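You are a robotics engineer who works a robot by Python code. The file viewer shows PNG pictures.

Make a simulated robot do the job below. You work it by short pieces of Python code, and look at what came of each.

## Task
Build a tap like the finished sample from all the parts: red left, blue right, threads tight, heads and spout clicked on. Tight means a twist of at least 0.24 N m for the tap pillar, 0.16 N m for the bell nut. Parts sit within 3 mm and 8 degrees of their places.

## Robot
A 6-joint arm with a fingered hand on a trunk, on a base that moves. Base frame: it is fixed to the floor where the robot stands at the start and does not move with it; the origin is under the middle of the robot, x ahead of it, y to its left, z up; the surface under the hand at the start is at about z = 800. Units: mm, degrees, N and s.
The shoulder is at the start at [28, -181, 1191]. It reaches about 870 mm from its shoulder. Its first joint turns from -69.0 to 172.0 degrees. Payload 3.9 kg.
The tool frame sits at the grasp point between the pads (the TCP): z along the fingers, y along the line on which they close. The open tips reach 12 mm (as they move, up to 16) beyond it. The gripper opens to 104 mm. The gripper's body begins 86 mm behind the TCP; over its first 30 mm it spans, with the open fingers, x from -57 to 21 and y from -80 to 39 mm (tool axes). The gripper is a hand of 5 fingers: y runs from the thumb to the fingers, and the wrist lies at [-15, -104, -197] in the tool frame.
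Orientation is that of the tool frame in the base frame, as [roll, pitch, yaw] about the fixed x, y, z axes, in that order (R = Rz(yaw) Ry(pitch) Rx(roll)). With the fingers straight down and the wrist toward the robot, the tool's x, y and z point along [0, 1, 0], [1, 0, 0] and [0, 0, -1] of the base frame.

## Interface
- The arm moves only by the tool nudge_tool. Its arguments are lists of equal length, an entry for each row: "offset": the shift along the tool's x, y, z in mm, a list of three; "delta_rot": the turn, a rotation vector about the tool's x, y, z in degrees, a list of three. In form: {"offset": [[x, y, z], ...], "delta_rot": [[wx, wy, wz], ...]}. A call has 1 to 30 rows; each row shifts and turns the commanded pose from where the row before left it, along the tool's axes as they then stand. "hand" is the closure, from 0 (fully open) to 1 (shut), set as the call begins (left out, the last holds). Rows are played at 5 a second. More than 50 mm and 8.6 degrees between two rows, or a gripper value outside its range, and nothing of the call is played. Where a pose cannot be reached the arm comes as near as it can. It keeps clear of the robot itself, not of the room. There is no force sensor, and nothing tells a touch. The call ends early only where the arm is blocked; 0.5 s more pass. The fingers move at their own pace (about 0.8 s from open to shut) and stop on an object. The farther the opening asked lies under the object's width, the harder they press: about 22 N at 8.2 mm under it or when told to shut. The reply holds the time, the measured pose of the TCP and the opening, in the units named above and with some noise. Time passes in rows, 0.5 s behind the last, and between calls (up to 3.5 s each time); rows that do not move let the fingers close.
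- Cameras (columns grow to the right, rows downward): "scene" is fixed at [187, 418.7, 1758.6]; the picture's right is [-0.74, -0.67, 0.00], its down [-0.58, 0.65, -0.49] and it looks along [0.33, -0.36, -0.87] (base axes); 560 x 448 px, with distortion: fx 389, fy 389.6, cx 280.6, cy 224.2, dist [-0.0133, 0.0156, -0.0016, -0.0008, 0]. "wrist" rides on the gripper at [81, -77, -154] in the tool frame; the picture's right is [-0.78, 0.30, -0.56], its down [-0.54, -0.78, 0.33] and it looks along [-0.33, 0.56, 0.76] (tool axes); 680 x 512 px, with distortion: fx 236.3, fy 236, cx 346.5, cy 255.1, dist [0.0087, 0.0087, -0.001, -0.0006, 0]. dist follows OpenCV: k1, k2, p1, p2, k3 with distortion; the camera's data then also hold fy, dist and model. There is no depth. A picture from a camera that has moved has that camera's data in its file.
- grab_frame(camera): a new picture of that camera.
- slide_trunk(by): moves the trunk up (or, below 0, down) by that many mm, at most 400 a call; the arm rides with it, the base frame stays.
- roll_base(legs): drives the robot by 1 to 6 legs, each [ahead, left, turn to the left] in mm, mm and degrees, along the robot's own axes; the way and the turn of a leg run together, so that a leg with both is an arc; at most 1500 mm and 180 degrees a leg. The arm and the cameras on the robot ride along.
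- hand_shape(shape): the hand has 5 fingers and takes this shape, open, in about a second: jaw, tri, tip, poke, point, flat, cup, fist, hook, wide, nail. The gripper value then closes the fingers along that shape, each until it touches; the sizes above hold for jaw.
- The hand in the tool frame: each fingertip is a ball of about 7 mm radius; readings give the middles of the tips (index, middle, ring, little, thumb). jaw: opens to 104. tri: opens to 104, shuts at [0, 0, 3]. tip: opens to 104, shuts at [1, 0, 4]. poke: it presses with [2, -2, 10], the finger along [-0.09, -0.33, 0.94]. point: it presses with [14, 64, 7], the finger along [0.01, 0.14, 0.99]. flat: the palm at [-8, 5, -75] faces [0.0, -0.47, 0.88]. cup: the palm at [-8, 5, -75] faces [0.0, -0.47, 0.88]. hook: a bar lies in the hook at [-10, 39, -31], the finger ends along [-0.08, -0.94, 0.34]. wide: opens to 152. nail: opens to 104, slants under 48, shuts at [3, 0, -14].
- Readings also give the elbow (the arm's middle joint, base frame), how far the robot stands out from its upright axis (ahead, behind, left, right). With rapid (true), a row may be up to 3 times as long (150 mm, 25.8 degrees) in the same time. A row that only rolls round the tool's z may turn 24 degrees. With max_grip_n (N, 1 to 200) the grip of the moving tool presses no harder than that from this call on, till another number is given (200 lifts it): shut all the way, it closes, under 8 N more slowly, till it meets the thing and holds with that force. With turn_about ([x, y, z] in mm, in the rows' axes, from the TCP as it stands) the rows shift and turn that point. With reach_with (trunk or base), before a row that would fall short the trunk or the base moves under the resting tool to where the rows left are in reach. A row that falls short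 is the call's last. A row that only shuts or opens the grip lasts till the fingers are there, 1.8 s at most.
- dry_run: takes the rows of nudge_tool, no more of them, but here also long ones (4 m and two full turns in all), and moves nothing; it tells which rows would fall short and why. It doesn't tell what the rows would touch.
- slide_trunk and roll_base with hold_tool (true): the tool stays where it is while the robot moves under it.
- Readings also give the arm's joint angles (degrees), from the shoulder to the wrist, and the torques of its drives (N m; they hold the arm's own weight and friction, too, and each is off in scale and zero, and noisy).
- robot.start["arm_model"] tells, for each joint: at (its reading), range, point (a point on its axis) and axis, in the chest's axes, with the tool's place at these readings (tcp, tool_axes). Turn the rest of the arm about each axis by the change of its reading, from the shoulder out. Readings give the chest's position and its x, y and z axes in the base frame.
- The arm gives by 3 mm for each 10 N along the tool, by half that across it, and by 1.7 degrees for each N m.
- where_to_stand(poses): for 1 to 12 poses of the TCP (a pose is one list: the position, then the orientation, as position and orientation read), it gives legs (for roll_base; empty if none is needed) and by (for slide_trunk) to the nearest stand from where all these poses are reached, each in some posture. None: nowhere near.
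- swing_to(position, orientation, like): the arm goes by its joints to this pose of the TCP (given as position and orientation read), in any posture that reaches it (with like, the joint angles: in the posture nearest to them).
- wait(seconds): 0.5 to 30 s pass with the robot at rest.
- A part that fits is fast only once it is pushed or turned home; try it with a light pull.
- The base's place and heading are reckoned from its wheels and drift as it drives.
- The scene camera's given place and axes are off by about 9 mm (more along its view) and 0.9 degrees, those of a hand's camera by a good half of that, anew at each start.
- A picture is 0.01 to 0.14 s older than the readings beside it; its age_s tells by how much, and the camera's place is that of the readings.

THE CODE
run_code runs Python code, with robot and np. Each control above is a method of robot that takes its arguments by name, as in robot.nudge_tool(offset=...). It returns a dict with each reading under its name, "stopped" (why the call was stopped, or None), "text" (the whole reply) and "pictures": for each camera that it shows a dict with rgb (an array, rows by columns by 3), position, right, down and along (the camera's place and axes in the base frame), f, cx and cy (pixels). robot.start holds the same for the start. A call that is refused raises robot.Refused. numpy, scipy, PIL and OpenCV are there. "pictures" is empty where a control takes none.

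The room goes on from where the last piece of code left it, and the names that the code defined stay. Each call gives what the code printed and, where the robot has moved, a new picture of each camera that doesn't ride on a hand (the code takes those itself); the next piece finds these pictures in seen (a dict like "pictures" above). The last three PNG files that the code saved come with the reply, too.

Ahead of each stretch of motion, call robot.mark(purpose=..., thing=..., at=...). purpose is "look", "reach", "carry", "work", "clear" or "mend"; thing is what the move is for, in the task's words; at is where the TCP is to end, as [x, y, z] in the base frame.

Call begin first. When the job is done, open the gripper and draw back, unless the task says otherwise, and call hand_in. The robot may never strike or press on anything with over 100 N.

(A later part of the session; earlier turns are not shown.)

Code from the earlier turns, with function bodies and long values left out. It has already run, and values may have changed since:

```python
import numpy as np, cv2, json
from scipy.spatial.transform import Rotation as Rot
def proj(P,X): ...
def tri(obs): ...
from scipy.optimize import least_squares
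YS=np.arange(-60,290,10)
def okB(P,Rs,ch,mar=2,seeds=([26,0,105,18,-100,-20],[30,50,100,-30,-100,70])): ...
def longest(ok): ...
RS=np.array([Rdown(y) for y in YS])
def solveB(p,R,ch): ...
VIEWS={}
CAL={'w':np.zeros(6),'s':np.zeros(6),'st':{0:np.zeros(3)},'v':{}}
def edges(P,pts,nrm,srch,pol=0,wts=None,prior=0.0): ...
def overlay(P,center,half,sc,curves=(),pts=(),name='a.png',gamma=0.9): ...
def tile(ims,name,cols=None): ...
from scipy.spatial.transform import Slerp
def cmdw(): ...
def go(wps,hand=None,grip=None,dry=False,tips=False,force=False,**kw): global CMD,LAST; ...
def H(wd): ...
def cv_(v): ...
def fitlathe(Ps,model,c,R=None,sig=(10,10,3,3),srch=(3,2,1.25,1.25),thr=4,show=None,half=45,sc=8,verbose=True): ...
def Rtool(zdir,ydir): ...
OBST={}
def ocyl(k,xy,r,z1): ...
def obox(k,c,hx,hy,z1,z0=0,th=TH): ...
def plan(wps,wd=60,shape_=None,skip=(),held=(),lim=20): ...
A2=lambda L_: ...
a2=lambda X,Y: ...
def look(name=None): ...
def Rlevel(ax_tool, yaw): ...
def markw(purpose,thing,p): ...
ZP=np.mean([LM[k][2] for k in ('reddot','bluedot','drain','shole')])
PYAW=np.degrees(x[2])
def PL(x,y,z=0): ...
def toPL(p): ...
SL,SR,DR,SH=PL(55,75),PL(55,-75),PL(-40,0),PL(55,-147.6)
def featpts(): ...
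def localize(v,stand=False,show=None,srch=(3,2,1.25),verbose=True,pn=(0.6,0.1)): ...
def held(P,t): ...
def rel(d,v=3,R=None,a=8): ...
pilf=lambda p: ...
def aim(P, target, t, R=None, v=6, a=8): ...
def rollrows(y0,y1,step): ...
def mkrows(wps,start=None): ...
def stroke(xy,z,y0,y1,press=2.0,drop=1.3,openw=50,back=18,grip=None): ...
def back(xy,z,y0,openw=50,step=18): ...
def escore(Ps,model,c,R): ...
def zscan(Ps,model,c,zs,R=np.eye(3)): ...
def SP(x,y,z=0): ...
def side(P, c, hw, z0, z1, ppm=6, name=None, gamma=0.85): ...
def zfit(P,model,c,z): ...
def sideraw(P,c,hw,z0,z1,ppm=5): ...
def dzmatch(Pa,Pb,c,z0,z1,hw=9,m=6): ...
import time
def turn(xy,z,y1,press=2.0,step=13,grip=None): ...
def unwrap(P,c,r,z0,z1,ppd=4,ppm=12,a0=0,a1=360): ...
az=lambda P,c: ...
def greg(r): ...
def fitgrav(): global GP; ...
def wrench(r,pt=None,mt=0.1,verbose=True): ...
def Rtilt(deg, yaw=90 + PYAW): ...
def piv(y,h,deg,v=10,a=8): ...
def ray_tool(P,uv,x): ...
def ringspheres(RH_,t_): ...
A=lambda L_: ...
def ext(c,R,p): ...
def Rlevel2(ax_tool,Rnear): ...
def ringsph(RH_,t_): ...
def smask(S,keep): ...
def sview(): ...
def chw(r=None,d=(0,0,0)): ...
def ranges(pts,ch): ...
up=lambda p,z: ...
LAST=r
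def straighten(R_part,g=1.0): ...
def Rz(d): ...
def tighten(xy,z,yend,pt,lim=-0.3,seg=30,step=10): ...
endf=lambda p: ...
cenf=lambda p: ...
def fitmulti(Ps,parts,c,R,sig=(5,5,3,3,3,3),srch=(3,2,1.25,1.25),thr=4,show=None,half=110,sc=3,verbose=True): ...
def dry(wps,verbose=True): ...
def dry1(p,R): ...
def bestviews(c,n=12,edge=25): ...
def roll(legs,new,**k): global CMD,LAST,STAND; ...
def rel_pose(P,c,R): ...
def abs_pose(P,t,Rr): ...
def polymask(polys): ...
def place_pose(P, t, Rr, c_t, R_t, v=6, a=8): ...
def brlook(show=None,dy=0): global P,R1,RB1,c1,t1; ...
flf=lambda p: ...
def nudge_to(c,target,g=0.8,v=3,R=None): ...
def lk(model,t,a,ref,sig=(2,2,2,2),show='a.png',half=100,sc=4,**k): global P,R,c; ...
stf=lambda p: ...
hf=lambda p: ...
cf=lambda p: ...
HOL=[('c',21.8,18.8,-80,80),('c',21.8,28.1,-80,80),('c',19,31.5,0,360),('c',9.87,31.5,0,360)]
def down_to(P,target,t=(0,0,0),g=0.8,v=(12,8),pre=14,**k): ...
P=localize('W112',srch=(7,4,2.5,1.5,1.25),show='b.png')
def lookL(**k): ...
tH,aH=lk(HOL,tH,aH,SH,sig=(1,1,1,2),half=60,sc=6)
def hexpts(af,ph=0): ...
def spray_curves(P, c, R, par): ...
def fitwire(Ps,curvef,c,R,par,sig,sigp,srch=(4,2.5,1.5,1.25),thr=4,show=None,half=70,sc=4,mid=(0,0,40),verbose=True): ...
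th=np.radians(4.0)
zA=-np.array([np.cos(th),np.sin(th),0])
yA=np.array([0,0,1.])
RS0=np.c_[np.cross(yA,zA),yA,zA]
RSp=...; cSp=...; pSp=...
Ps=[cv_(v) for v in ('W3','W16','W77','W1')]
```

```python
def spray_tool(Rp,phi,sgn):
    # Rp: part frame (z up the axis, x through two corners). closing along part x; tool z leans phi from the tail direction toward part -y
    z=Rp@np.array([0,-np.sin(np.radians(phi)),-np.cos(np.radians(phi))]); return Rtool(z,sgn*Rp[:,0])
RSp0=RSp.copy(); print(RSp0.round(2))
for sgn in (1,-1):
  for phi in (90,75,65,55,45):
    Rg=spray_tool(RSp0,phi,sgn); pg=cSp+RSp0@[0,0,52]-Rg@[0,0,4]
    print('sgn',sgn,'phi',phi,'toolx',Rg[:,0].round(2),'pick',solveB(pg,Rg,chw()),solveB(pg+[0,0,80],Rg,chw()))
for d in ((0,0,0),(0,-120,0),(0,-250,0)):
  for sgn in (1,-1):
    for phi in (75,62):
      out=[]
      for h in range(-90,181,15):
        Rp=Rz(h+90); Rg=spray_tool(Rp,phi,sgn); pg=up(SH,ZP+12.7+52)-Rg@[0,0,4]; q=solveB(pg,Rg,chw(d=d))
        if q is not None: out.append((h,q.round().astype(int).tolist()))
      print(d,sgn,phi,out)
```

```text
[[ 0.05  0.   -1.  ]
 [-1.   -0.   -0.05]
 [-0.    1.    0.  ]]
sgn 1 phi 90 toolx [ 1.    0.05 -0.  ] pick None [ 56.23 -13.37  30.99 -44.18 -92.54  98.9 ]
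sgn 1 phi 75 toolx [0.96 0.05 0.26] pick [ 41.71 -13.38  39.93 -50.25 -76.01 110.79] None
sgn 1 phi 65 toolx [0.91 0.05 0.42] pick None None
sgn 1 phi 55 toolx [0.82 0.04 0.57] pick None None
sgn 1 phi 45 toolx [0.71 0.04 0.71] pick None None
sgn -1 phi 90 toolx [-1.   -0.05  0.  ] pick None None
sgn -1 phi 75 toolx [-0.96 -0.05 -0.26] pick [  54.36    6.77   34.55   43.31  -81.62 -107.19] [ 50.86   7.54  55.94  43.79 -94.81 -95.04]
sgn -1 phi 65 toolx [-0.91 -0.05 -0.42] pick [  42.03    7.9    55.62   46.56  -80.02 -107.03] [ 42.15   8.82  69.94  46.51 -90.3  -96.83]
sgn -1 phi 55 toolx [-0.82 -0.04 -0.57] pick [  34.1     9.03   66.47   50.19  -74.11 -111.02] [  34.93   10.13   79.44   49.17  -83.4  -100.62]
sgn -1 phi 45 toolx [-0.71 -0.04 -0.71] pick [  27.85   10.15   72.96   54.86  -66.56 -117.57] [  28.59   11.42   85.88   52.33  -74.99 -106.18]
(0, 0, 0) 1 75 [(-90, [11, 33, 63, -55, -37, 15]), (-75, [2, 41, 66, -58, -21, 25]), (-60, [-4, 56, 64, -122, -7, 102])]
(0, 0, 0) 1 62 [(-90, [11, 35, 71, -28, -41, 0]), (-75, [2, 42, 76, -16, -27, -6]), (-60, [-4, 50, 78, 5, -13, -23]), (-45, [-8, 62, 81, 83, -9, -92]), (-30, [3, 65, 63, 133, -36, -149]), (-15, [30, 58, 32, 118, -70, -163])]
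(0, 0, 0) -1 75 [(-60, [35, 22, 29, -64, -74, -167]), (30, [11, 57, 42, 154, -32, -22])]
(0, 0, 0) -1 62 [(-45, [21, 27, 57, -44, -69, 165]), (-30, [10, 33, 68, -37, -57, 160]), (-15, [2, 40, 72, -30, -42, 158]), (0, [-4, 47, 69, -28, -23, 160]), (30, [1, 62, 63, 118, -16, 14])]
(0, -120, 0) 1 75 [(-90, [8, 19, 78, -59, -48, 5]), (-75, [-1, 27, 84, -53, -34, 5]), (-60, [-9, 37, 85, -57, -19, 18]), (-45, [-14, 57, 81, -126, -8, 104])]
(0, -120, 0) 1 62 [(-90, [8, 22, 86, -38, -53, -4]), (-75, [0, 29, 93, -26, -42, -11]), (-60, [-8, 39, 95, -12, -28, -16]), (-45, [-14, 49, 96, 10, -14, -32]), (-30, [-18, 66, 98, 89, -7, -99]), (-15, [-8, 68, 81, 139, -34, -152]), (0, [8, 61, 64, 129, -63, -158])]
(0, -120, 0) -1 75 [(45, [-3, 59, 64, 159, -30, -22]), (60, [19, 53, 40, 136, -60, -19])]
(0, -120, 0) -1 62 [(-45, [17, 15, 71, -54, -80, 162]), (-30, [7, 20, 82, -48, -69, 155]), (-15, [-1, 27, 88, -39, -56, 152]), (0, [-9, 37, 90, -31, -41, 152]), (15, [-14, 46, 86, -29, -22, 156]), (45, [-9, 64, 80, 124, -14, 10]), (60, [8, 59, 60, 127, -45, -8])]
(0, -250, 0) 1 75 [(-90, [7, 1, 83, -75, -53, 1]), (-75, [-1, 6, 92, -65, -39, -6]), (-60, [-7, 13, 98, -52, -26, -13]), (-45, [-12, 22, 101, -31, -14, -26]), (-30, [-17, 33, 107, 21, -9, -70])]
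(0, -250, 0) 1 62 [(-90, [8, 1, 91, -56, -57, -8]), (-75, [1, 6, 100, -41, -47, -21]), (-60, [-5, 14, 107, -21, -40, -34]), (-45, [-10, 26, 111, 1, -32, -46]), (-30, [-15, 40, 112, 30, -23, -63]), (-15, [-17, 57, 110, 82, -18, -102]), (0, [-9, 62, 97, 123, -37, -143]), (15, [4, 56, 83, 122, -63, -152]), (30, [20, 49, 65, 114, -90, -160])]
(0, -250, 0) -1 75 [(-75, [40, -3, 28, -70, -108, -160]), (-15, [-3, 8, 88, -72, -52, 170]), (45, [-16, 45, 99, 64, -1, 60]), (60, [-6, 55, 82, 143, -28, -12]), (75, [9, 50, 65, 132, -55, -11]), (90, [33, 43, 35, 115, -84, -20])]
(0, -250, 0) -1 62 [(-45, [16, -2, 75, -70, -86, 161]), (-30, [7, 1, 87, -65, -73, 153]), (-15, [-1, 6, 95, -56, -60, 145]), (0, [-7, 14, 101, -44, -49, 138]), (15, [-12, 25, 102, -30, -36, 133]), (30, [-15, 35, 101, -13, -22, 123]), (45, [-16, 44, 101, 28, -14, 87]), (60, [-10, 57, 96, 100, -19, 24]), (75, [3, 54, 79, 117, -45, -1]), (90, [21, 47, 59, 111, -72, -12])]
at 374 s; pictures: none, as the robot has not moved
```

```python
def chest_at(x,y,h,dz):
    # chest pose in the world for base pose (x,y,h) and trunk change dz from the +70 state
    o=np.array([-21.3-0.19*dz,-3.8,1263.3+dz]); Rp=Rot.from_euler('y',-1.37-0.039*dz,degrees=True).as_matrix()
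    return (np.array([x,y,0])+Rz(h)@o,Rz(h)@Rp)
print(chest_at(-1.3,495.3,0.18,0),chw())
picks={'redC':(864,-160,845),'bluC':(750,-256,845),'bcap':(866,-215,813),'head2':(809,-308,822),'head1':(566,-294,822),'plug':(682,-263,813),'ring':(672,-340,813),'bell1':(467,-284,815),'bell2':(389,-288,815),'spout':(790,-100,817)}
places={'L':up(SL,975),'LH':up(SL,1030),'R':up(SR,975),'RH':up(SR,1030),'C':PL(55,0,150),'DR':up(DR,865)}
allp={**picks,**places}
def widths(pts,ch):
    P_=np.array([p for p in pts.values() for _ in YS],float); ok,_=okB(P_,np.tile(RS,(len(pts),1,1)),ch); ok=ok.reshape(len(pts),-1)
    return np.array([ (longest(o)[2]-longest(o)[1]+10) if o.any() else 0 for o in ok])
t0=time.time(); res_=[]
for h in (0,20,40):
  for x in (40,100):
    for y in (0,80,160,240):
      for dz in (-70,-170):
        wv_=widths(allp,chest_at(x,y,h,dz)); res_.append((h,x,y,dz,wv_))
        if time.time()-t0>200: break
print(list(allp)); 
for r_ in res_: print(r_[:4],r_[4].astype(int))
print(time.time()-t0)
```

```text
(array([ -22.59,  491.43, 1263.3 ]), array([[ 1.  , -0.  , -0.02],
       [ 0.  ,  1.  , -0.  ],
       [ 0.02,  0.  ,  1.  ]])) (array([ -25.51,  490.04, 1264.7 ]), array([[ 1.  , -0.  ,  0.02],
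       [ 0.  ,  1.  , -0.  ],
       [-0.02,  0.  ,  1.  ]]))
['redC', 'bluC', 'bcap', 'head2', 'head1', 'plug', 'ring', 'bell1', 'bell2', 'spout', 'L', 'LH', 'R', 'RH', 'C', 'DR']
(0, 40, 0, -70) [  0  90   0   0 200 160 160 130 150   0   0   0   0   0   0   0]
(0, 40, 0, -170) [  0 130   0  30 160 210 200 150  30  80   0   0   0   0   0   0]
(0, 40, 80, -70) [  0  80   0   0 210 150 120 200  70   0   0   0   0   0   0   0]
(0, 40, 80, -170) [  0 120   0   0 150 190 180  40  30  90   0   0   0   0   0   0]
(0, 40, 160, -70) [  0  30   0   0 230 120  90 200  50   0   0   0  50  30   0  40]
(0, 40, 160, -170) [  0  90   0   0 170 160 130  40  20  90   0   0  30   0   0   0]
(0, 40, 240, -70) [  0   0   0   0 170  70   0 210  60   0   0   0 100  80  50  70]
(0, 40, 240, -170) [  0  40   0   0 180 120  80  40  20  60   0   0  80  50  20  30]
(0, 100, 0, -70) [  0 170   0  80 200 230 230 140  40  70   0   0   0   0   0   0]
(0, 100, 0, -170) [ 70 210  60 120 150 170 170  40  20  90   0   0   0   0   0   0]
(0, 100, 80, -70) [  0 150   0  30 200 210 190  90  50 110   0   0   0   0   0   0]
(0, 100, 80, -170) [ 70 190  50 110 140 170 180  30  10 160   0   0   0   0   0   0]
(0, 100, 160, -70) [  0 120   0   0 210 180 150  60  40 110   0   0  50  50   0  20]
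(0, 100, 160, -170) [ 40 160   0  60  50 200 200  30  10 150   0   0  50  50   0   0]
(0, 100, 240, -70) [  0  80   0   0 220 140 100  50  40  90  10   0  40  30  60  40]
(0, 100, 240, -170) [  0 130   0   0  50 180 150  20  10 140   0   0  30  30  50  30]
(20, 40, 0, -70) [  0 160   0  80  70 230 220  40  20 110   0   0  60  40  10   0]
(20, 40, 0, -170) [ 70 200  60 120  30 170  60  20   0 150   0   0  40  40   0   0]
(20, 40, 80, -70) [  0 150   0  30  50 210 190  40   0 120  10  10  30  30  60  30]
(20, 40, 80, -170) [ 70 170  30  90  20  90  60   0   0 160   0   0  30  30  40  10]
(20, 40, 160, -70) [  0 120   0   0  50 170 100  40   0 110  60  50  20  20  30  30]
(20, 40, 160, -170) [ 30 150   0  40  20  80  80   0   0 150  40  50  10  10  30  20]
(20, 40, 240, -70) [  0  70   0   0  80 130  40  40   0  90  30  30  10   0  20  20]
(20, 40, 240, -170) [  0 110   0   0  20  90  60   0   0 130  30  30  10  10  10  10]
(20, 100, 0, -70) [110 230  90 140  40 210 100  30   0 180   0   0  30  30   0   0]
(20, 100, 0, -170) [140 160 140 190  20  50  30   0   0 200   0   0  30  30   0   0]
(20, 100, 80, -70) [110 210  80 120  40 210  90  20   0 180   0   0  30  20  30   0]
(20, 100, 80, -170) [140 160 120 160  10  40  30   0   0 190   0   0  30  30  30   0]
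(20, 100, 160, -70) [ 80 180  30  80  40 100  90   0   0 170  40  40  10  10  30  20]
(20, 100, 160, -170) [130  70 100 120  10  30  20   0   0 190  30  40   0  10  20   0]
(20, 100, 240, -70) [ 50 140   0   0  30 100  70   0   0 150  30  20  10   0  10  10]
(20, 100, 240, -170) [100  80  50  70  10  30  50   0   0 190  20  30   0   0  10   0]
(40, 40, 0, -70) [100  90  70 130  20  50  30   0   0 170  60  50  20  10  30  40]
(40, 40, 0, -170) [130  30 120  60   0  20   0   0   0 190  40  40   0   0  20  20]
(40, 40, 80, -70) [ 80  60  40  50   0  40  50   0   0 170  30  20   0   0  20  20]
(40, 40, 80, -170) [120  20 100  40   0  10   0   0   0  80  30  30   0   0   0  10]
(40, 40, 160, -70) [ 50  40   0  20  20  40  20   0   0 160  10  10   0   0   0   0]
(40, 40, 160, -170) [80 30 50 20  0 10 20  0  0 80 10  0  0  0  0  0]
(40, 40, 240, -70) [  0  30   0   0  10  20  10   0   0 100   0   0   0   0   0   0]
(40, 40, 240, -170) [50 10  0  0 10 10  0  0  0 50  0  0  0  0  0  0]
(40, 100, 0, -70) [160  40 150  80   0  50  50   0   0 220  30  30  10  10  30   0]
(40, 100, 0, -170) [100  20  90  20   0  10   0   0   0  50  20  30  10  10  30   0]
(40, 100, 80, -70) [110  30 130  50   0  40  20   0   0 100  30  30   0   0  10   0]
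(40, 100, 80, -170) [80  0 70 40  0  0  0  0  0 30 30 30  0  0 10  0]
(40, 100, 160, -70) [130  40  30  40   0  30  20   0   0 100  20  10   0   0   0   0]
(40, 100, 160, -170) [60  0 40 20  0  0  0  0  0 20  0 10  0  0  0  0]
(40, 100, 240, -70) [100  30  50  20   0  30  20   0   0  70   0   0   0   0   0   0]
(40, 100, 240, -170) [40 10 30  0  0  0  0  0  0 20  0  0  0  0  0  0]
20.26182270050049
at 374 s; pictures: none, as the robot has not moved
```

```python
def chest_at(x,y,h,dz):
    o=np.array([-24.2-0.19*dz,-5.2,1264.5+dz]); Rp=Rot.from_euler('y',1.37-0.039*dz,degrees=True).as_matrix()
    return (np.array([x,y,0])+Rz(h)@o,Rz(h)@Rp)
def allranges(pts,ch):
    P_=np.array([p for p in pts.values() for _ in YS],float); ok,_=okB(P_,np.tile(RS,(len(pts),1,1)),ch); ok=ok.reshape(len(pts),-1); out=[]
    for k,o in zip(pts,ok):
        d=np.diff(np.r_[0,o.astype(int),0]); out.append(k+' '+('|'.join('%d..%d'%(YS[a],YS[b-1]) for a,b in zip(np.where(d==1)[0],np.where(d==-1)[0])) or '-'))
    return ', '.join(out)
print(YS[0],YS[-1])
for s_ in ((20,330,0,0),(60,330,0,0),(20,260,0,0),(60,260,0,0),(100,260,0,0),(100,260,0,-70),(100,200,0,0),(60,200,0,-70),(100,100,0,-170),(100,100,20,0),(100,100,30,0),(60,200,30,0)):
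    print(s_,allranges(allp,chest_at(*s_)),'\n')
```

```text
-60 280
(20, 330, 0, 0) redC -, bluC -, bcap -, head2 -, head1 40..60, plug -, ring -, bell1 -30..110, bell2 -60..130, spout -, L 50..160, LH 40..160, R 10..170, RH 40..160, C 10..170, DR -10..0|30..190 

(60, 330, 0, 0) redC -, bluC -, bcap -, head2 -, head1 10..80, plug -, ring -, bell1 -40..120, bell2 -60..140|280..280, spout -, L 60..170, LH 60..60|100..160, R 30..80|120..170, RH 50..70|130..170, C 20..170, DR 30..200 

(20, 260, 0, 0) redC -, bluC -, bcap -, head2 -, head1 10..100, plug -, ring -, bell1 -50..140, bell2 -50..170, spout -, L 100..150, LH 100..100, R 10..170, RH 50..160, C 50..160, DR 80..190 

(60, 260, 0, 0) redC -, bluC -, bcap -, head2 -, head1 -20..120, plug -, ring -, bell1 -60..160, bell2 -40..50|100..190, spout -, L 110..150, LH -, R 20..180, RH 70..170, C 60..170, DR 80..190 

(100, 260, 0, 0) redC -, bluC -, bcap -, head2 -, head1 -40..130, plug 20..90, ring -, bell1 -50..180, bell2 -40..20|130..200, spout -, L 110..160, LH 110..110|130..130|150..150, R 40..80|140..190, RH 70..70|150..180, C 70..180, DR 90..200 

(100, 260, 0, -70) redC -, bluC 30..90, bcap -, head2 -, head1 -60..150, plug 0..110, ring 10..90, bell1 -20..20|130..180, bell2 -20..-20|170..200, spout 40..110, L 140..160, LH -, R 160..190, RH 160..180, C 130..180, DR 180..210 

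(100, 200, 0, 0) redC -, bluC 50..80, bcap -, head2 -, head1 -50..160, plug 10..110, ring 20..90, bell1 -30..190, bell2 -20..40|140..210, spout 80..80, L -, LH -, R 60..180, RH 110..180, C 100..170, DR 120..190 

(60, 200, 0, -70) redC -, bluC 50..80, bcap -, head2 -, head1 -50..160, plug 10..120, ring 20..90, bell1 -10..60|120..180, bell2 0..20|160..200, spout 80..80, L -, LH -, R 100..170, RH 110..170, C 130..130|150..150, DR 120..180 

(100, 100, 0, -170) redC 60..110, bluC -10..150, bcap 70..80, head2 30..110, head1 40..90|120..170, plug -10..160, ring -20..170, bell1 180..200, bell2 230..230, spout 10..160, L -, LH -, R -, RH -, C -, DR - 

(100, 100, 20, 0) redC 70..90, bluC -10..150, bcap -, head2 40..90, head1 -10..50|150..220, plug -40..170, ring -30..150, bell1 -10..30|200..260, bell2 -60..-50|-20..0|280..280, spout 20..150, L 130..130|150..150, LH 150..150, R 200..230, RH 210..230, C 170..210, DR 190..220 

(100, 100, 30, 0) redC 40..120, bluC -20..160, bcap 60..90, head2 20..110, head1 -30..0|190..260, plug -60..180, ring -50..50|120..160, bell1 -, bell2 -, spout 0..160, L 180..220, LH 190..220, R 250..260, RH 260..260, C 220..240, DR 210..240 

(60, 200, 30, 0) redC -, bluC 10..100, bcap -, head2 -, head1 -60..-10|150..160|280..280, plug -20..130, ring 0..100, bell1 190..240|260..270, bell2 -, spout 30..120, L 210..240, LH 220..230, R -60..-60|-40..-40, RH -, C 250..250, DR 60..60|250..270
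at 374 s; pictures: none, as the robot has not moved
```

```python
ocyl('holder',SH,22,ZP+12.7); obox('spray',cSp+RSp0@[0,0,30],55,13.5,824.5,0,0.05); obox('wtable',(640,780),300,400,835,0,0)
PHI=48; Rg=spray_tool(RSp0,PHI,-1); pg=cSp+RSp0@[0,0,52]+[0,0,2.2]-Rg@[0,0,3.6]; print(pg,Rg.round(2))
p0=cmdw()[0]
def Rmix(Ra,Rb,t): return Slerp([0,1],Rot.from_matrix([Ra,Rb]))(t).as_matrix()
w1=[(None,2),(p0+[0,-2,20],64,12,8),(p0+[2,-4,70],64,28,8)]
Rm=lambda yaw,tl:Rtilt(tl,yaw)
w2=[((495,-135,985),66,38,8),((520,-40,1012),Rm(84,0),38,8.4),((555,90,1000),Rm(115,-8),38,8.4),((585,210,950),Rm(150,-24),36,8.4),(pg-Rg[:,2]*30+[0,-12,45],Rm(178,-38),28,8.4),(pg-Rg[:,2]*22+[0,0,16],Rg,16,8)]
Q=plan(w1+w2+[(pg,Rg,8,8)],wd=56); dry(w1+w2+[(pg,Rg,8,8)]); print(Q[::3].round())
for s_ in ((20,330,0,0),(20,300,0,0)):
  for phi in (48,35,20):
    Rp=Rz(71+90); Rq=spray_tool(Rp,phi,-1); print(s_,phi,[solveB(up(SH,ZP+12.7+52+dz)-Rq@[0,0,4],Rq,chest_at(*s_)) for dz in (0,40,120)])
```

```text
[618.16 302.93 817.16] [[-0.74 -0.05  0.67]
 [-0.04  1.    0.04]
 [-0.67  0.   -0.74]]
model q min [  26.   10.   54.   38.  -88. -115.] max [ 34.  55.  96.  53. -51.  11.] bad []
clear plate/tip -4@0, holder/tip 3@2, table/tip 3@32, holder/thumb 9@0, holder/fing 13@1, plate/thumb 14@0, plate/fing 14@0, spray/tip 14@32, table/fing 15@32, spray/fing 16@32, spray/thumb 16@32
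33 rows
33 every row is in reach
[[  27.   45.   54.   39.  -51.    2.]
 [  26.   46.   57.   38.  -54.    4.]
 [  26.   52.   68.   41.  -64.    9.]
 [  27.   54.   79.   45.  -73.    9.]
 [  30.   48.   89.   47.  -80.   -3.]
 [  34.   35.   93.   43.  -88.  -23.]
 [  31.   25.   96.   41.  -86.  -45.]
 [  29.   16.   95.   41.  -83.  -69.]
 [  27.   12.   88.   48.  -78.  -97.]
 [  27.   11.   82.   52.  -73. -109.]
 [  28.   10.   76.   53.  -71. -112.]]
(20, 330, 0, 0) 48 [array([ -1.27,  63.27,  79.13, 112.27, -41.26,   0.92]), array([ -5.53,  71.34,  84.17, 118.51, -37.35,   3.91]), None]
(20, 330, 0, 0) 35 [array([ -5.27,  64.68,  90.14,  87.38, -37.98,  19.09]), array([-10.24,  74.6 ,  94.61,  93.32, -32.89,  23.72]), None]
(20, 330, 0, 0) 20 [array([ -4.08,  60.58,  97.66,  59.23, -47.02,  32.87]), array([ -7.56,  69.91, 101.8 ,  63.39, -44.18,  39.3 ]), None]
(20, 300, 0, 0) 48 [array([ -5.56,  63.74,  86.91, 107.9 , -35.71,   7.69]), array([-10.06,  73.01,  91.63, 115.17, -30.81,  10.15]), None]
(20, 300, 0, 0) 35 [array([ -7.93,  63.6 ,  96.29,  79.26, -36.24,  27.75]), array([-13.33,  74.59, 100.77,  84.06, -30.05,  34.09]), None]
(20, 300, 0, 0) 20 [array([ -4.68,  57.74, 102.37,  53.07, -49.47,  37.79]), array([ -7.39,  66.86, 106.5 ,  56.87, -47.33,  44.44]), None]
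at 374 s; pictures: scene
```

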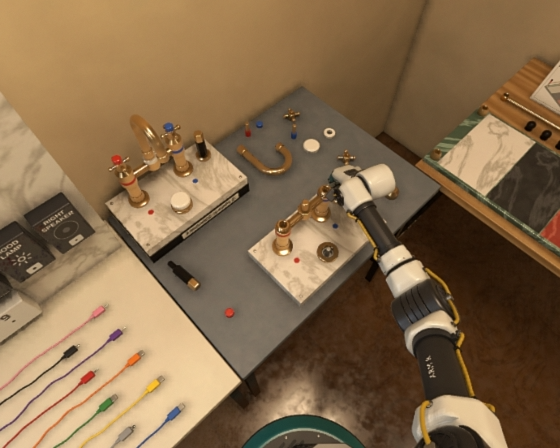

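```python
markw('clear','spray holder',p0+[2,-4,70]); go(w1,hand=H(54))
P=lookL(); c,R=fitlathe([P],HOL,up(SH,ZP-18.8),sig=(1,1,3,1),show='a.png',half=60,sc=6); print(c-SH); cHo=c.copy()
markw('reach','side spray',pg); go(w2,tips=True)
P=lookL(); c,R,_=fitwire([P],spray_curves,cSp,RSp0,pSp,(3,3,.3,.2,.2,2),[.01]*5,show='b.png',half=110,sc=4); print(P['tw'][0],cmdw()[0])
```

```text
t 377.0 pos [ 489.76 -151.81  910.7 ] yaw 63.6 dev [0.47 0.98 1.5 ] rdev [-0.05  0.36 -0.42] w 52.7 stop None
   q [25.7, 50.6, 0.0, 65.7, 39.6, -61.6, 8.8] tau [11.21, 15.91, 0.3, 5.18, -0.85, 0.77, -0.01]
W114
loc W114 [ 0.39  1.54 -0.63 -0.13  0.01 -0.05]  rms 0.17 inl 89/89 ['bluedot', 'eF', 'eR', 'sFR', 'sNR']
fit c [ 485.99 -148.84  811.17] tilt [0.1  0.25] sd [0.38 0.54 0.74 0.64 0.68] rms 0.17 inl 73/77
[  0.5    0.29 -19.61]
t 381.9 pos [606.78 303.25 850.1 ] yaw -177.5 dev [3.32 1.11 0.59] rdev [-0.03  0.18 -0.4 ] w 52.8 stop None
   q [26.9, 10.8, 0.0, 82.2, 51.9, -73.5, -108.1] tau [14.91, 3.52, 0.2, 6.88, 0.23, 0.65, -0.01]
   tips [[8.2, 33.1, 3.4], [-9.1, 33.1, 4.8], [-24.7, -6.6, -55.9], [-36.2, -8.0, -61.9], [0.4, -34.9, 3.1]]
W115
loc W115 [-0.39  0.    0.07  0.01 -0.06  0.04]  rms 0.17 inl 12/17 ['smp_red']
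wire c [668.98 306.5  812.21] z [-1.   -0.05 -0.  ] x [ 0.05 -1.   -0.  ] drot [ 0.01 -0.04  0.15] par [23.28 59.9  84.43  7.48 23.76] 
   sd [0.54 0.3  0.28 0.2  0.19 0.25 0.01 0.01 0.01 0.01 0.01] rms 0.28 inl 31/36
[606.38 303.42 848.47] [603.47 302.14 849.51]
at 382 s; pictures: scene, a.png, b.png
```

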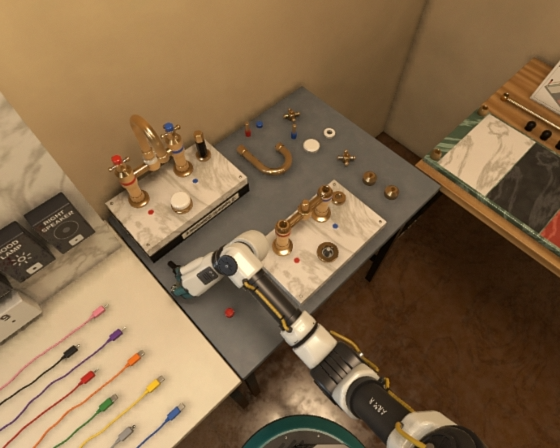

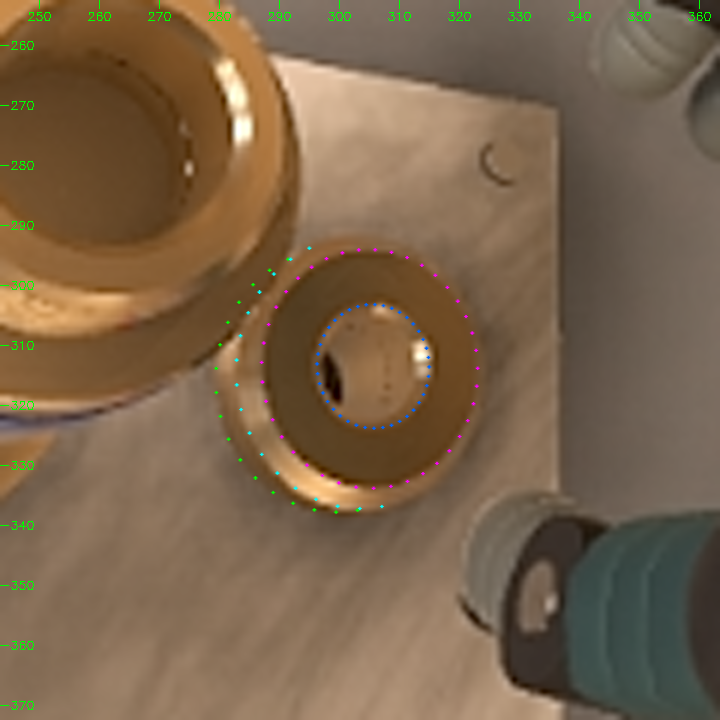

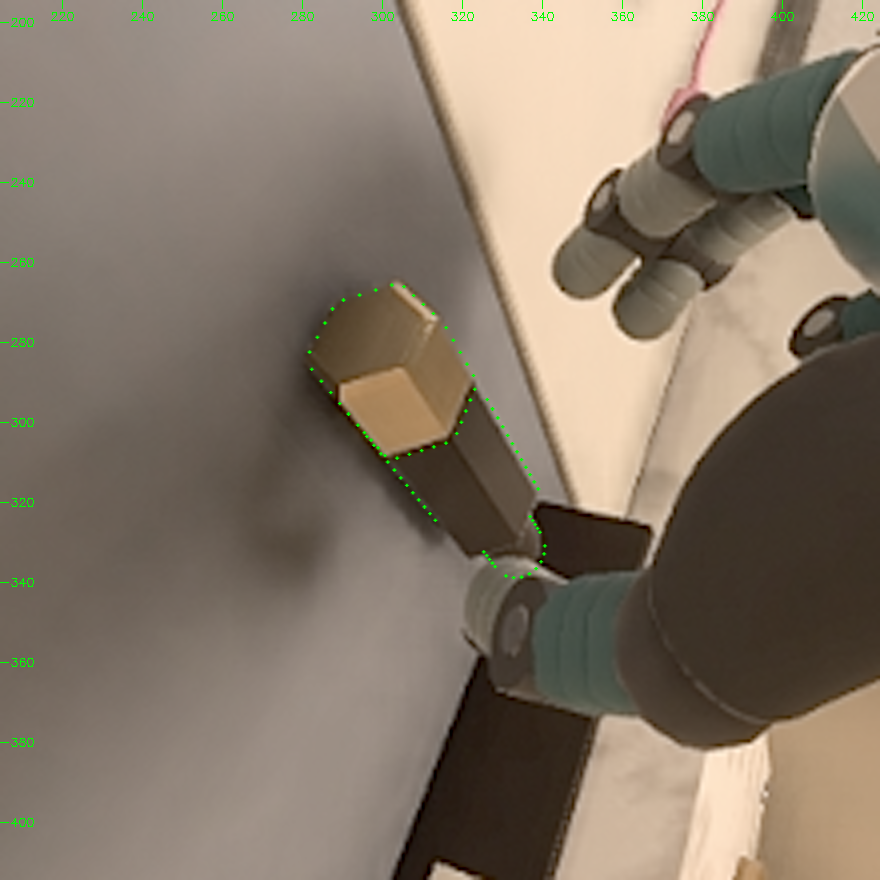

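```python
CAL['v']['W115']=np.zeros(6); P=cv_('W115'); c,R,_=fitwire([P],spray_curves,cSp,RSp0,pSp,(1.5,1.5,1.5,.2,.2,.5),[.01]*5); print(c-cSp)
pm=P['tw'][0]-(c-cSp); d=pg+[0,0,.5]-pm; print(pm,d); d[1]*=0.8
go([rel(d*[0.7,1,0.6],12),rel(d,7)],tips=True)
P=look(); CAL['v'][[v for v in VIEWS if v[0]=='W'][-1]]=np.zeros(6); c,R,_=fitwire([P],spray_curves,cSp,RSp0,pSp,(1.5,1.5,1.5,.2,.2,.5),[.01]*5,show='b.png',half=90,sc=5); print(c-cSp,P['tw'][0]-(c-cSp)); wrench(LAST);
```

```text
wire c [671.3  307.83 810.47] z [-1.   -0.05 -0.  ] x [ 0.05 -1.   -0.  ] drot [ 0.02 -0.09 -0.16] par [23.28 59.9  84.43  7.48 23.76] 
   sd [0.68 0.4  0.4  0.2  0.18 0.23 0.01 0.01 0.01 0.01 0.01] rms 0.21 inl 42/46
[-1.19  2.1  -1.8 ]
[607.65 301.44 850.85] [ 10.51   1.48 -33.19]
t 383.8 pos [616.68 303.22 818.7 ] yaw -177.5 dev [ 2.71 -0.11  2.38] rdev [-0.03  0.18 -0.4 ] w 52.8 stop None
   q [28.9, 9.9, 0.0, 73.4, 52.8, -69.5, -113.9] tau [16.0, 2.65, 0.34, 6.41, 0.3, 0.58, -0.03]
   tips [[8.2, 33.1, 3.4], [-9.1, 33.1, 4.8], [-24.7, -6.6, -55.9], [-36.2, -8.0, -61.9], [0.4, -34.9, 3.1]]
W116
wire c [672.67 307.68 810.83] z [-1.   -0.05 -0.  ] x [ 0.05 -1.   -0.  ] drot [ 0.01 -0.03 -0.13] par [23.28 59.9  84.43  7.48 23.76] 
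   sd [0.7  0.43 0.32 0.2  0.18 0.3  0.01 0.01 0.01 0.01 0.01] rms 0.16 inl 33/34
[ 0.17  1.95 -1.43] [617.36 301.98 818.04]
   F [ 1.6  0.5 -1.1] M [0.04 0.03 0.13] sd Mz 0.10 dtau [ 0.42 -0.13 -0.29  0.12  0.06 -0.07]
at 384 s; pictures: scene, b.png
```

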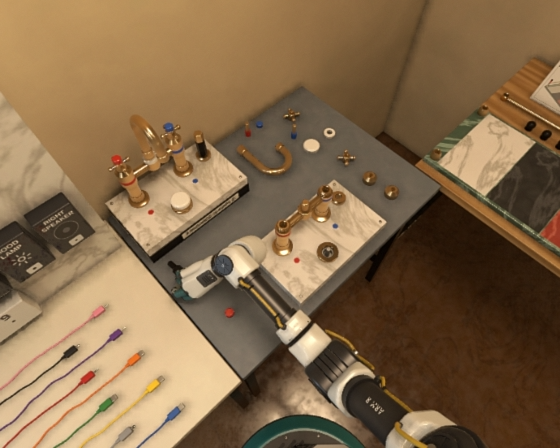

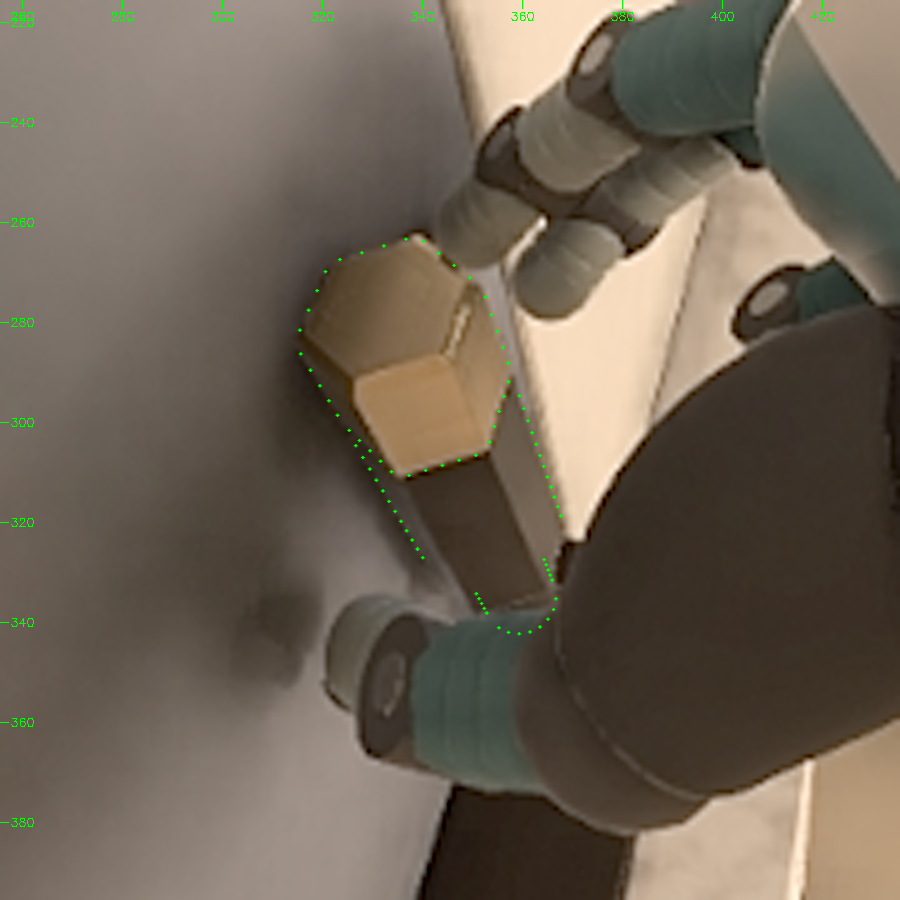

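```python
go([rel([0,0.6,-1.4]),(None,4)],hand=1,tips=True); wrench(LAST)
def spray_look(c0,R0,sig=(3,3,3,4,4,4),show='b.png',loc=False,srch=(5,3,2,1.25,1.25),mask=None):
    global P
    P=lookL() if loc else look()
    if mask is not None: P['mask']=mask
    c,R,_=fitwire([P],spray_curves,c0(P) if callable(c0) else c0,R0(P) if callable(R0) else R0,pSp,sig,[.01]*5,srch=srch,show=show,half=70,sc=7); t,Rr=rel_pose(P,c,R)
    print('in hand',t,'axis',Rr[:,2].round(3),'phi %.1f'%np.degrees(np.arccos(-Rr[2,2])),'x',Rr[:,0].round(2)); return c,R,t,Rr
c,R,tS,RSr=spray_look(c,R,show='a.png')
markw('carry','side spray',up(SH,ZP+66)); OBST.pop('spray')
go([rel([0,0,10],5),rel([-4,-4,36],13)],tips=True)
c,R,tS,RSr=spray_look(lambda P:abs_pose(P,tS,RSr)[0],lambda P:abs_pose(P,tS,RSr)[1])
```

```text
t 385.3 pos [616.99 305.21 818.7 ] yaw -177.6 dev [3.01 1.29 3.78] rdev [ 0.28 -0.01 -0.24] w 17.1 stop None
   q [28.8, 9.8, 0.0, 73.5, 52.9, -69.4, -113.9] tau [14.0, 4.36, 0.3, 5.56, -0.42, 0.27, 0.04]
   tips [[9.3, 15.9, 4.4], [-9.5, 13.3, 5.7], [-24.7, -6.6, -55.9], [-36.2, -8.0, -61.9], [-0.6, -21.0, 2.9]]
   F [-0.7 -2.3 -2.1] M [0.02 0.   0.08] sd Mz 0.10 dtau [-1.57  1.6  -1.15 -0.6  -0.25 -0.  ]
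W117
wire c [673.26 309.06 813.19] z [-1.   -0.07  0.01] x [ 0.08 -1.    0.  ] drot [-0.22  0.59  1.5 ] par [23.28 59.9  84.43  7.48 23.76] 
   sd [1.48 1.24 0.91 1.76 1.02 1.32 0.01 0.01 0.01 0.01 0.01] rms 0.16 inl 18/19
in hand [-38.98   1.25  42.25] axis [ 0.74 -0.03 -0.68] phi 47.4 x [-0.02 -1.    0.01]
t 386.9 pos [611.87 299.73 853.3 ] yaw -177.4 dev [ 1.89 -0.19  2.38] rdev [-0.03  0.08 -0.3 ] w 13.6 stop None
   q [28.0, 11.1, 0.0, 80.9, 52.2, -73.6, -108.4] tau [15.26, 3.72, 0.23, 7.1, 0.25, 0.59, 0.03]
   tips [[9.6, 15.0, 3.8], [-8.4, 10.3, 3.2], [-24.4, -5.2, -65.2], [-37.0, -5.8, -70.5], [-0.6, -17.0, 2.0]]
W118
wire c [668.36 302.96 849.15] z [-0.99 -0.12  0.04] x [ 0.12 -0.99  0.05] drot [-2.9   1.31  2.49] par [23.28 59.9  84.43  7.48 23.76] 
   sd [2.27 1.74 1.09 2.77 1.27 1.64 0.01 0.01 0.01 0.01 0.01] rms 0.30 inl 8/9
in hand [-39.56   0.84  41.03] axis [ 0.71 -0.07 -0.69] phi 45.9 x [-0.09 -1.    0.01]
at 387 s; pictures: scene, a.png, b.png
```

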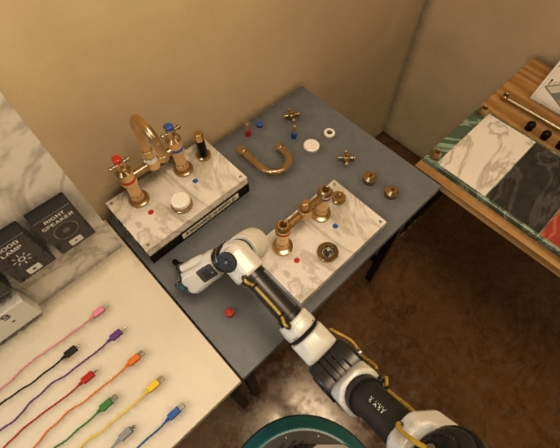

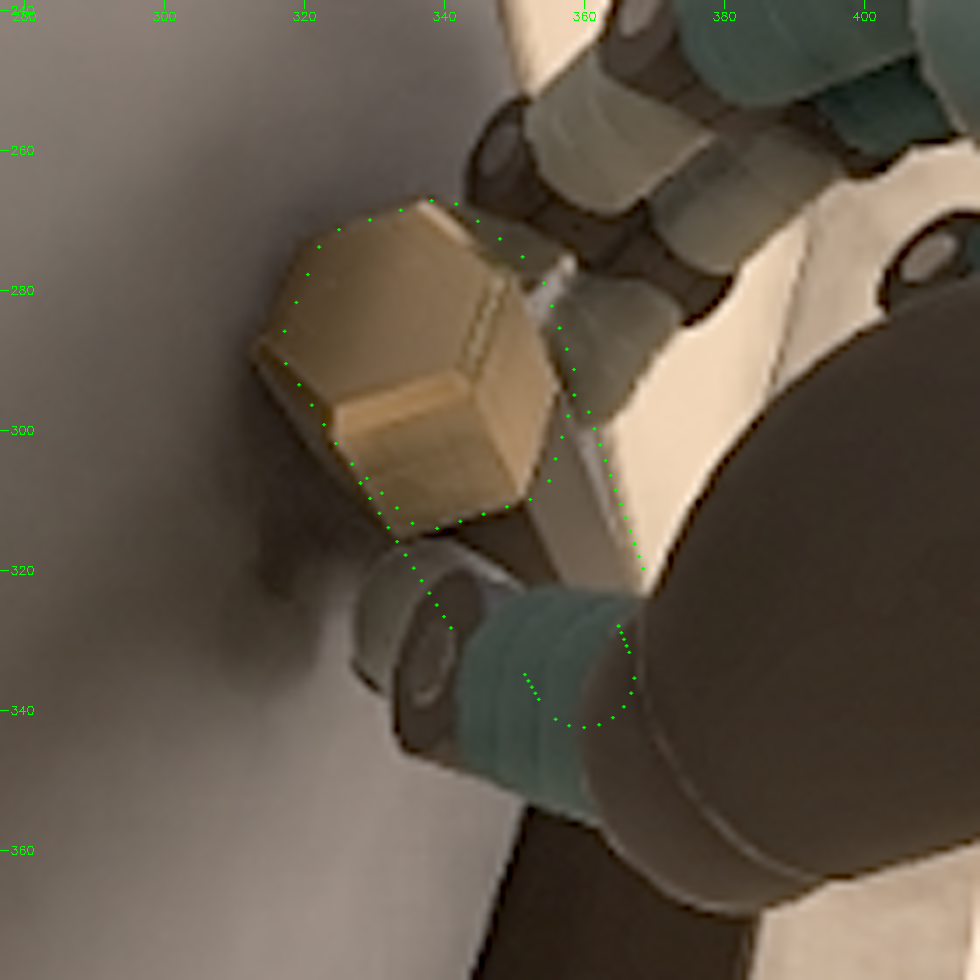

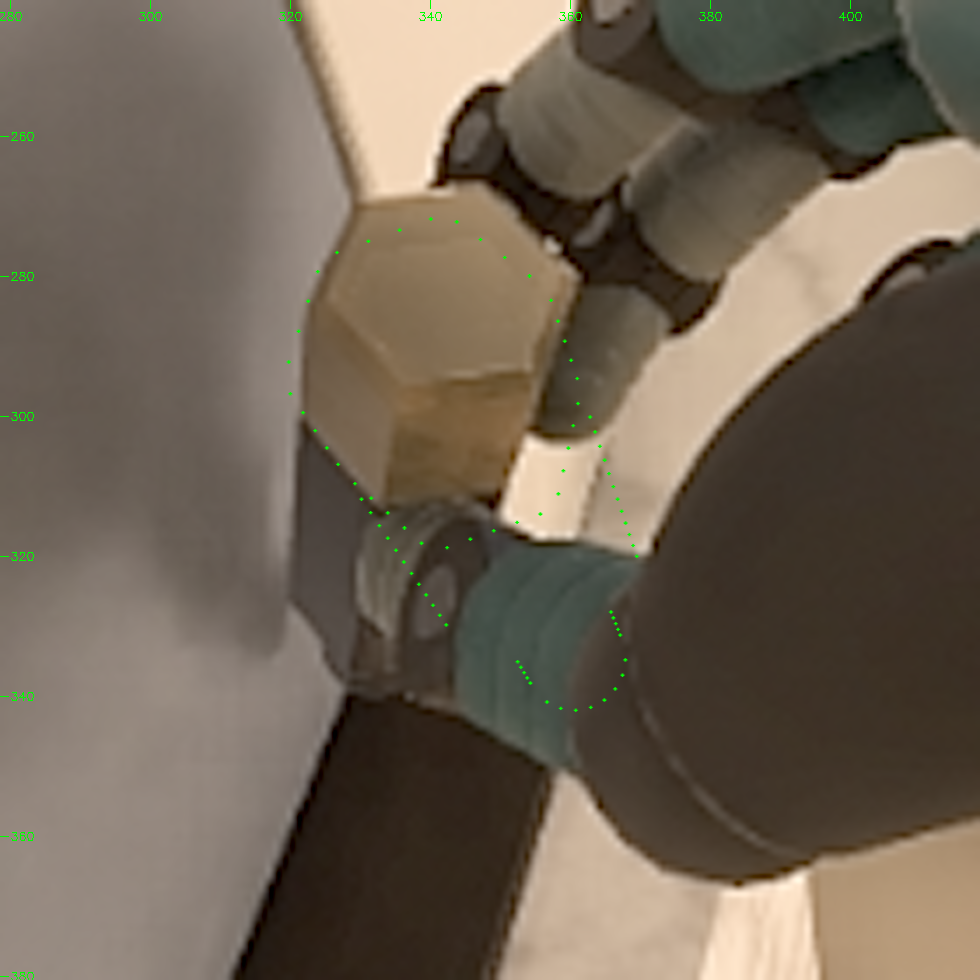

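```python
def pnp(P,X,uv,c,R,sig=0.5):
    X=np.array(X,float);uv=np.array(uv,float)
    f=lambda x:((proj(P,c+x[:3]+X@(Rot.from_rotvec(x[3:]).as_matrix()@R).T)-uv)/sig).ravel()
    best=None
    for a in range(0,360,60):
        so=least_squares(f,np.r_[0,0,0,Rot.from_rotvec(np.radians(a)*R[:,2]).as_rotvec()],loss='soft_l1')
        if best is None or so.cost<best.cost: best=so
    print('pnp res',(best.fun*sig).round(1)); return c+best.x[:3],Rot.from_rotvec(best.x[3:]).as_matrix()@R
h=hexpts(pSp[0]); px=lambda a:(np.array(a)+.5)/7-.5+[279,241]
X=[[*h[k],pSp[1]] for k in range(3)]+[[*h[k]*.86,pSp[2]] for k in range(6)]+[[*h[0],0],[*h[1],0]]
uv=px([(303,420),(383,505),(500,500),(325,305),(400,380),(530,372),(550,305),(470,240),(358,235),(290,600),(345,690)])
c,R=pnp(P,X,uv,c,R); print(rel_pose(P,c,R))
MS=polymask([[(329,322),(333,314),(342,311),(349,316),(369,318),(380,296),(400,280),(680,200),(680,512),(380,368),(357,351),(340,342),(330,339)],[(341,266),(345,252),(380,200),(680,200),(680,300),(378,287),(366,303),(357,303),(362,279),(348,266)]])
P['mask']=MS
c,R,_=fitwire([P],spray_curves,c,R,pSp,(3,3,3,4,4,4),[.01]*5,srch=(2.5,1.5,1.25),show='b.png',half=70,sc=7); tS,RSr=rel_pose(P,c,R); print(tS,RSr.round(2),'tail',c+R@[0,0,-pSp[4]],'grip at s',((np.array([0,0,4])-tS)@RSr[:,2]))
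```

```text
pnp res [ 0.2  0.1 -0.9  0.3 -1.  -1.1  0.9  0.7  0.1  1.2 -2.7  0.6 -0.7 -2.3  0.8 -3.3  2.  -1.3 -0.1  2.1  0.2 -0.3]
(array([-28.33,  -0.68,  67.4 ]), array([[ 0.79, -0.37,  0.5 ],
       [-0.46, -0.88,  0.08],
       [ 0.41, -0.29, -0.86]]))
wire c [674.38 302.41 822.44] z [-0.95  0.02  0.31] x [-0.28 -0.47 -0.84] drot [ 0.59 -0.15  0.7 ] par [23.28 59.9  84.43  7.48 23.76] 
   sd [1.18 0.5  0.58 1.36 0.23 0.63 0.01 0.01 0.01 0.01 0.01] rms 0.15 inl 33/35
[-26.18  -0.05  64.9 ] [[ 0.79 -0.37  0.5 ]
 [-0.46 -0.89  0.07]
 [ 0.42 -0.28 -0.86]] tail [696.96 301.9  815.06] grip at s 65.69588096669489
at 387 s; pictures: b.png
```

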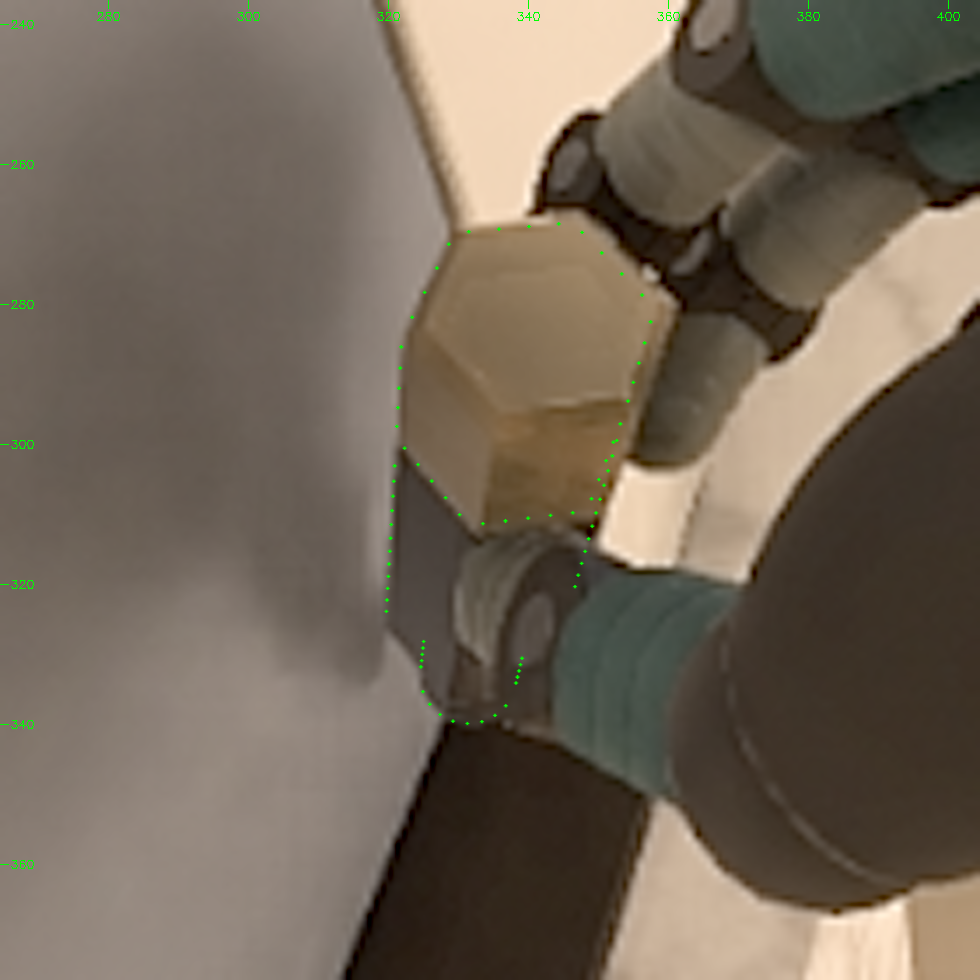

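```python
pc,Rc=cmdw()
w=[(pc+[0,-2,40],Rc,14,8),((603,275,945),Rtilt(-15,172),16,5),((598,245,985),Rtilt(10,155),16,6)]
plan(w,wd=20)
if dry(w):
    go(w,tips=True); P=look(); overlay(P,held(P,np.array([0,0,10.])),70,7,[abs_pose(P,tS,RSr)[0]+spray_curves(P,*abs_pose(P,tS,RSr),pSp)[0]@abs_pose(P,tS,RSr)[1].T],name='b.png',gamma=0.6)
    S=sview(); overlay(S,held(P,np.array([0,0,30.])),40,12,name='a.png')
```

```text
model q min [  28.   12.   52.   46. -106. -108.] max [ 61.  15.  86.  53. -75. -58.] bad []
clear 
15 rows
15 every row is in reach
t 390.3 pos [601.37 245.27 988.1 ] yaw 154.9 dev [3.37 0.27 3.1 ] rdev [ 0.04  0.09 -0.12] w 13.1 stop None
   q [60.7, 14.7, 0.0, 53.3, 48.0, -106.4, -56.7] tau [20.87, 3.03, 0.25, 6.4, 0.26, 0.18, -0.01]
   tips [[8.1, 15.5, 4.0], [-9.2, 9.3, 2.8], [-24.4, -5.2, -65.2], [-37.0, -5.8, -70.5], [-0.6, -17.0, 2.0]]
W119
at 390 s; pictures: scene, b.png, a.png
```

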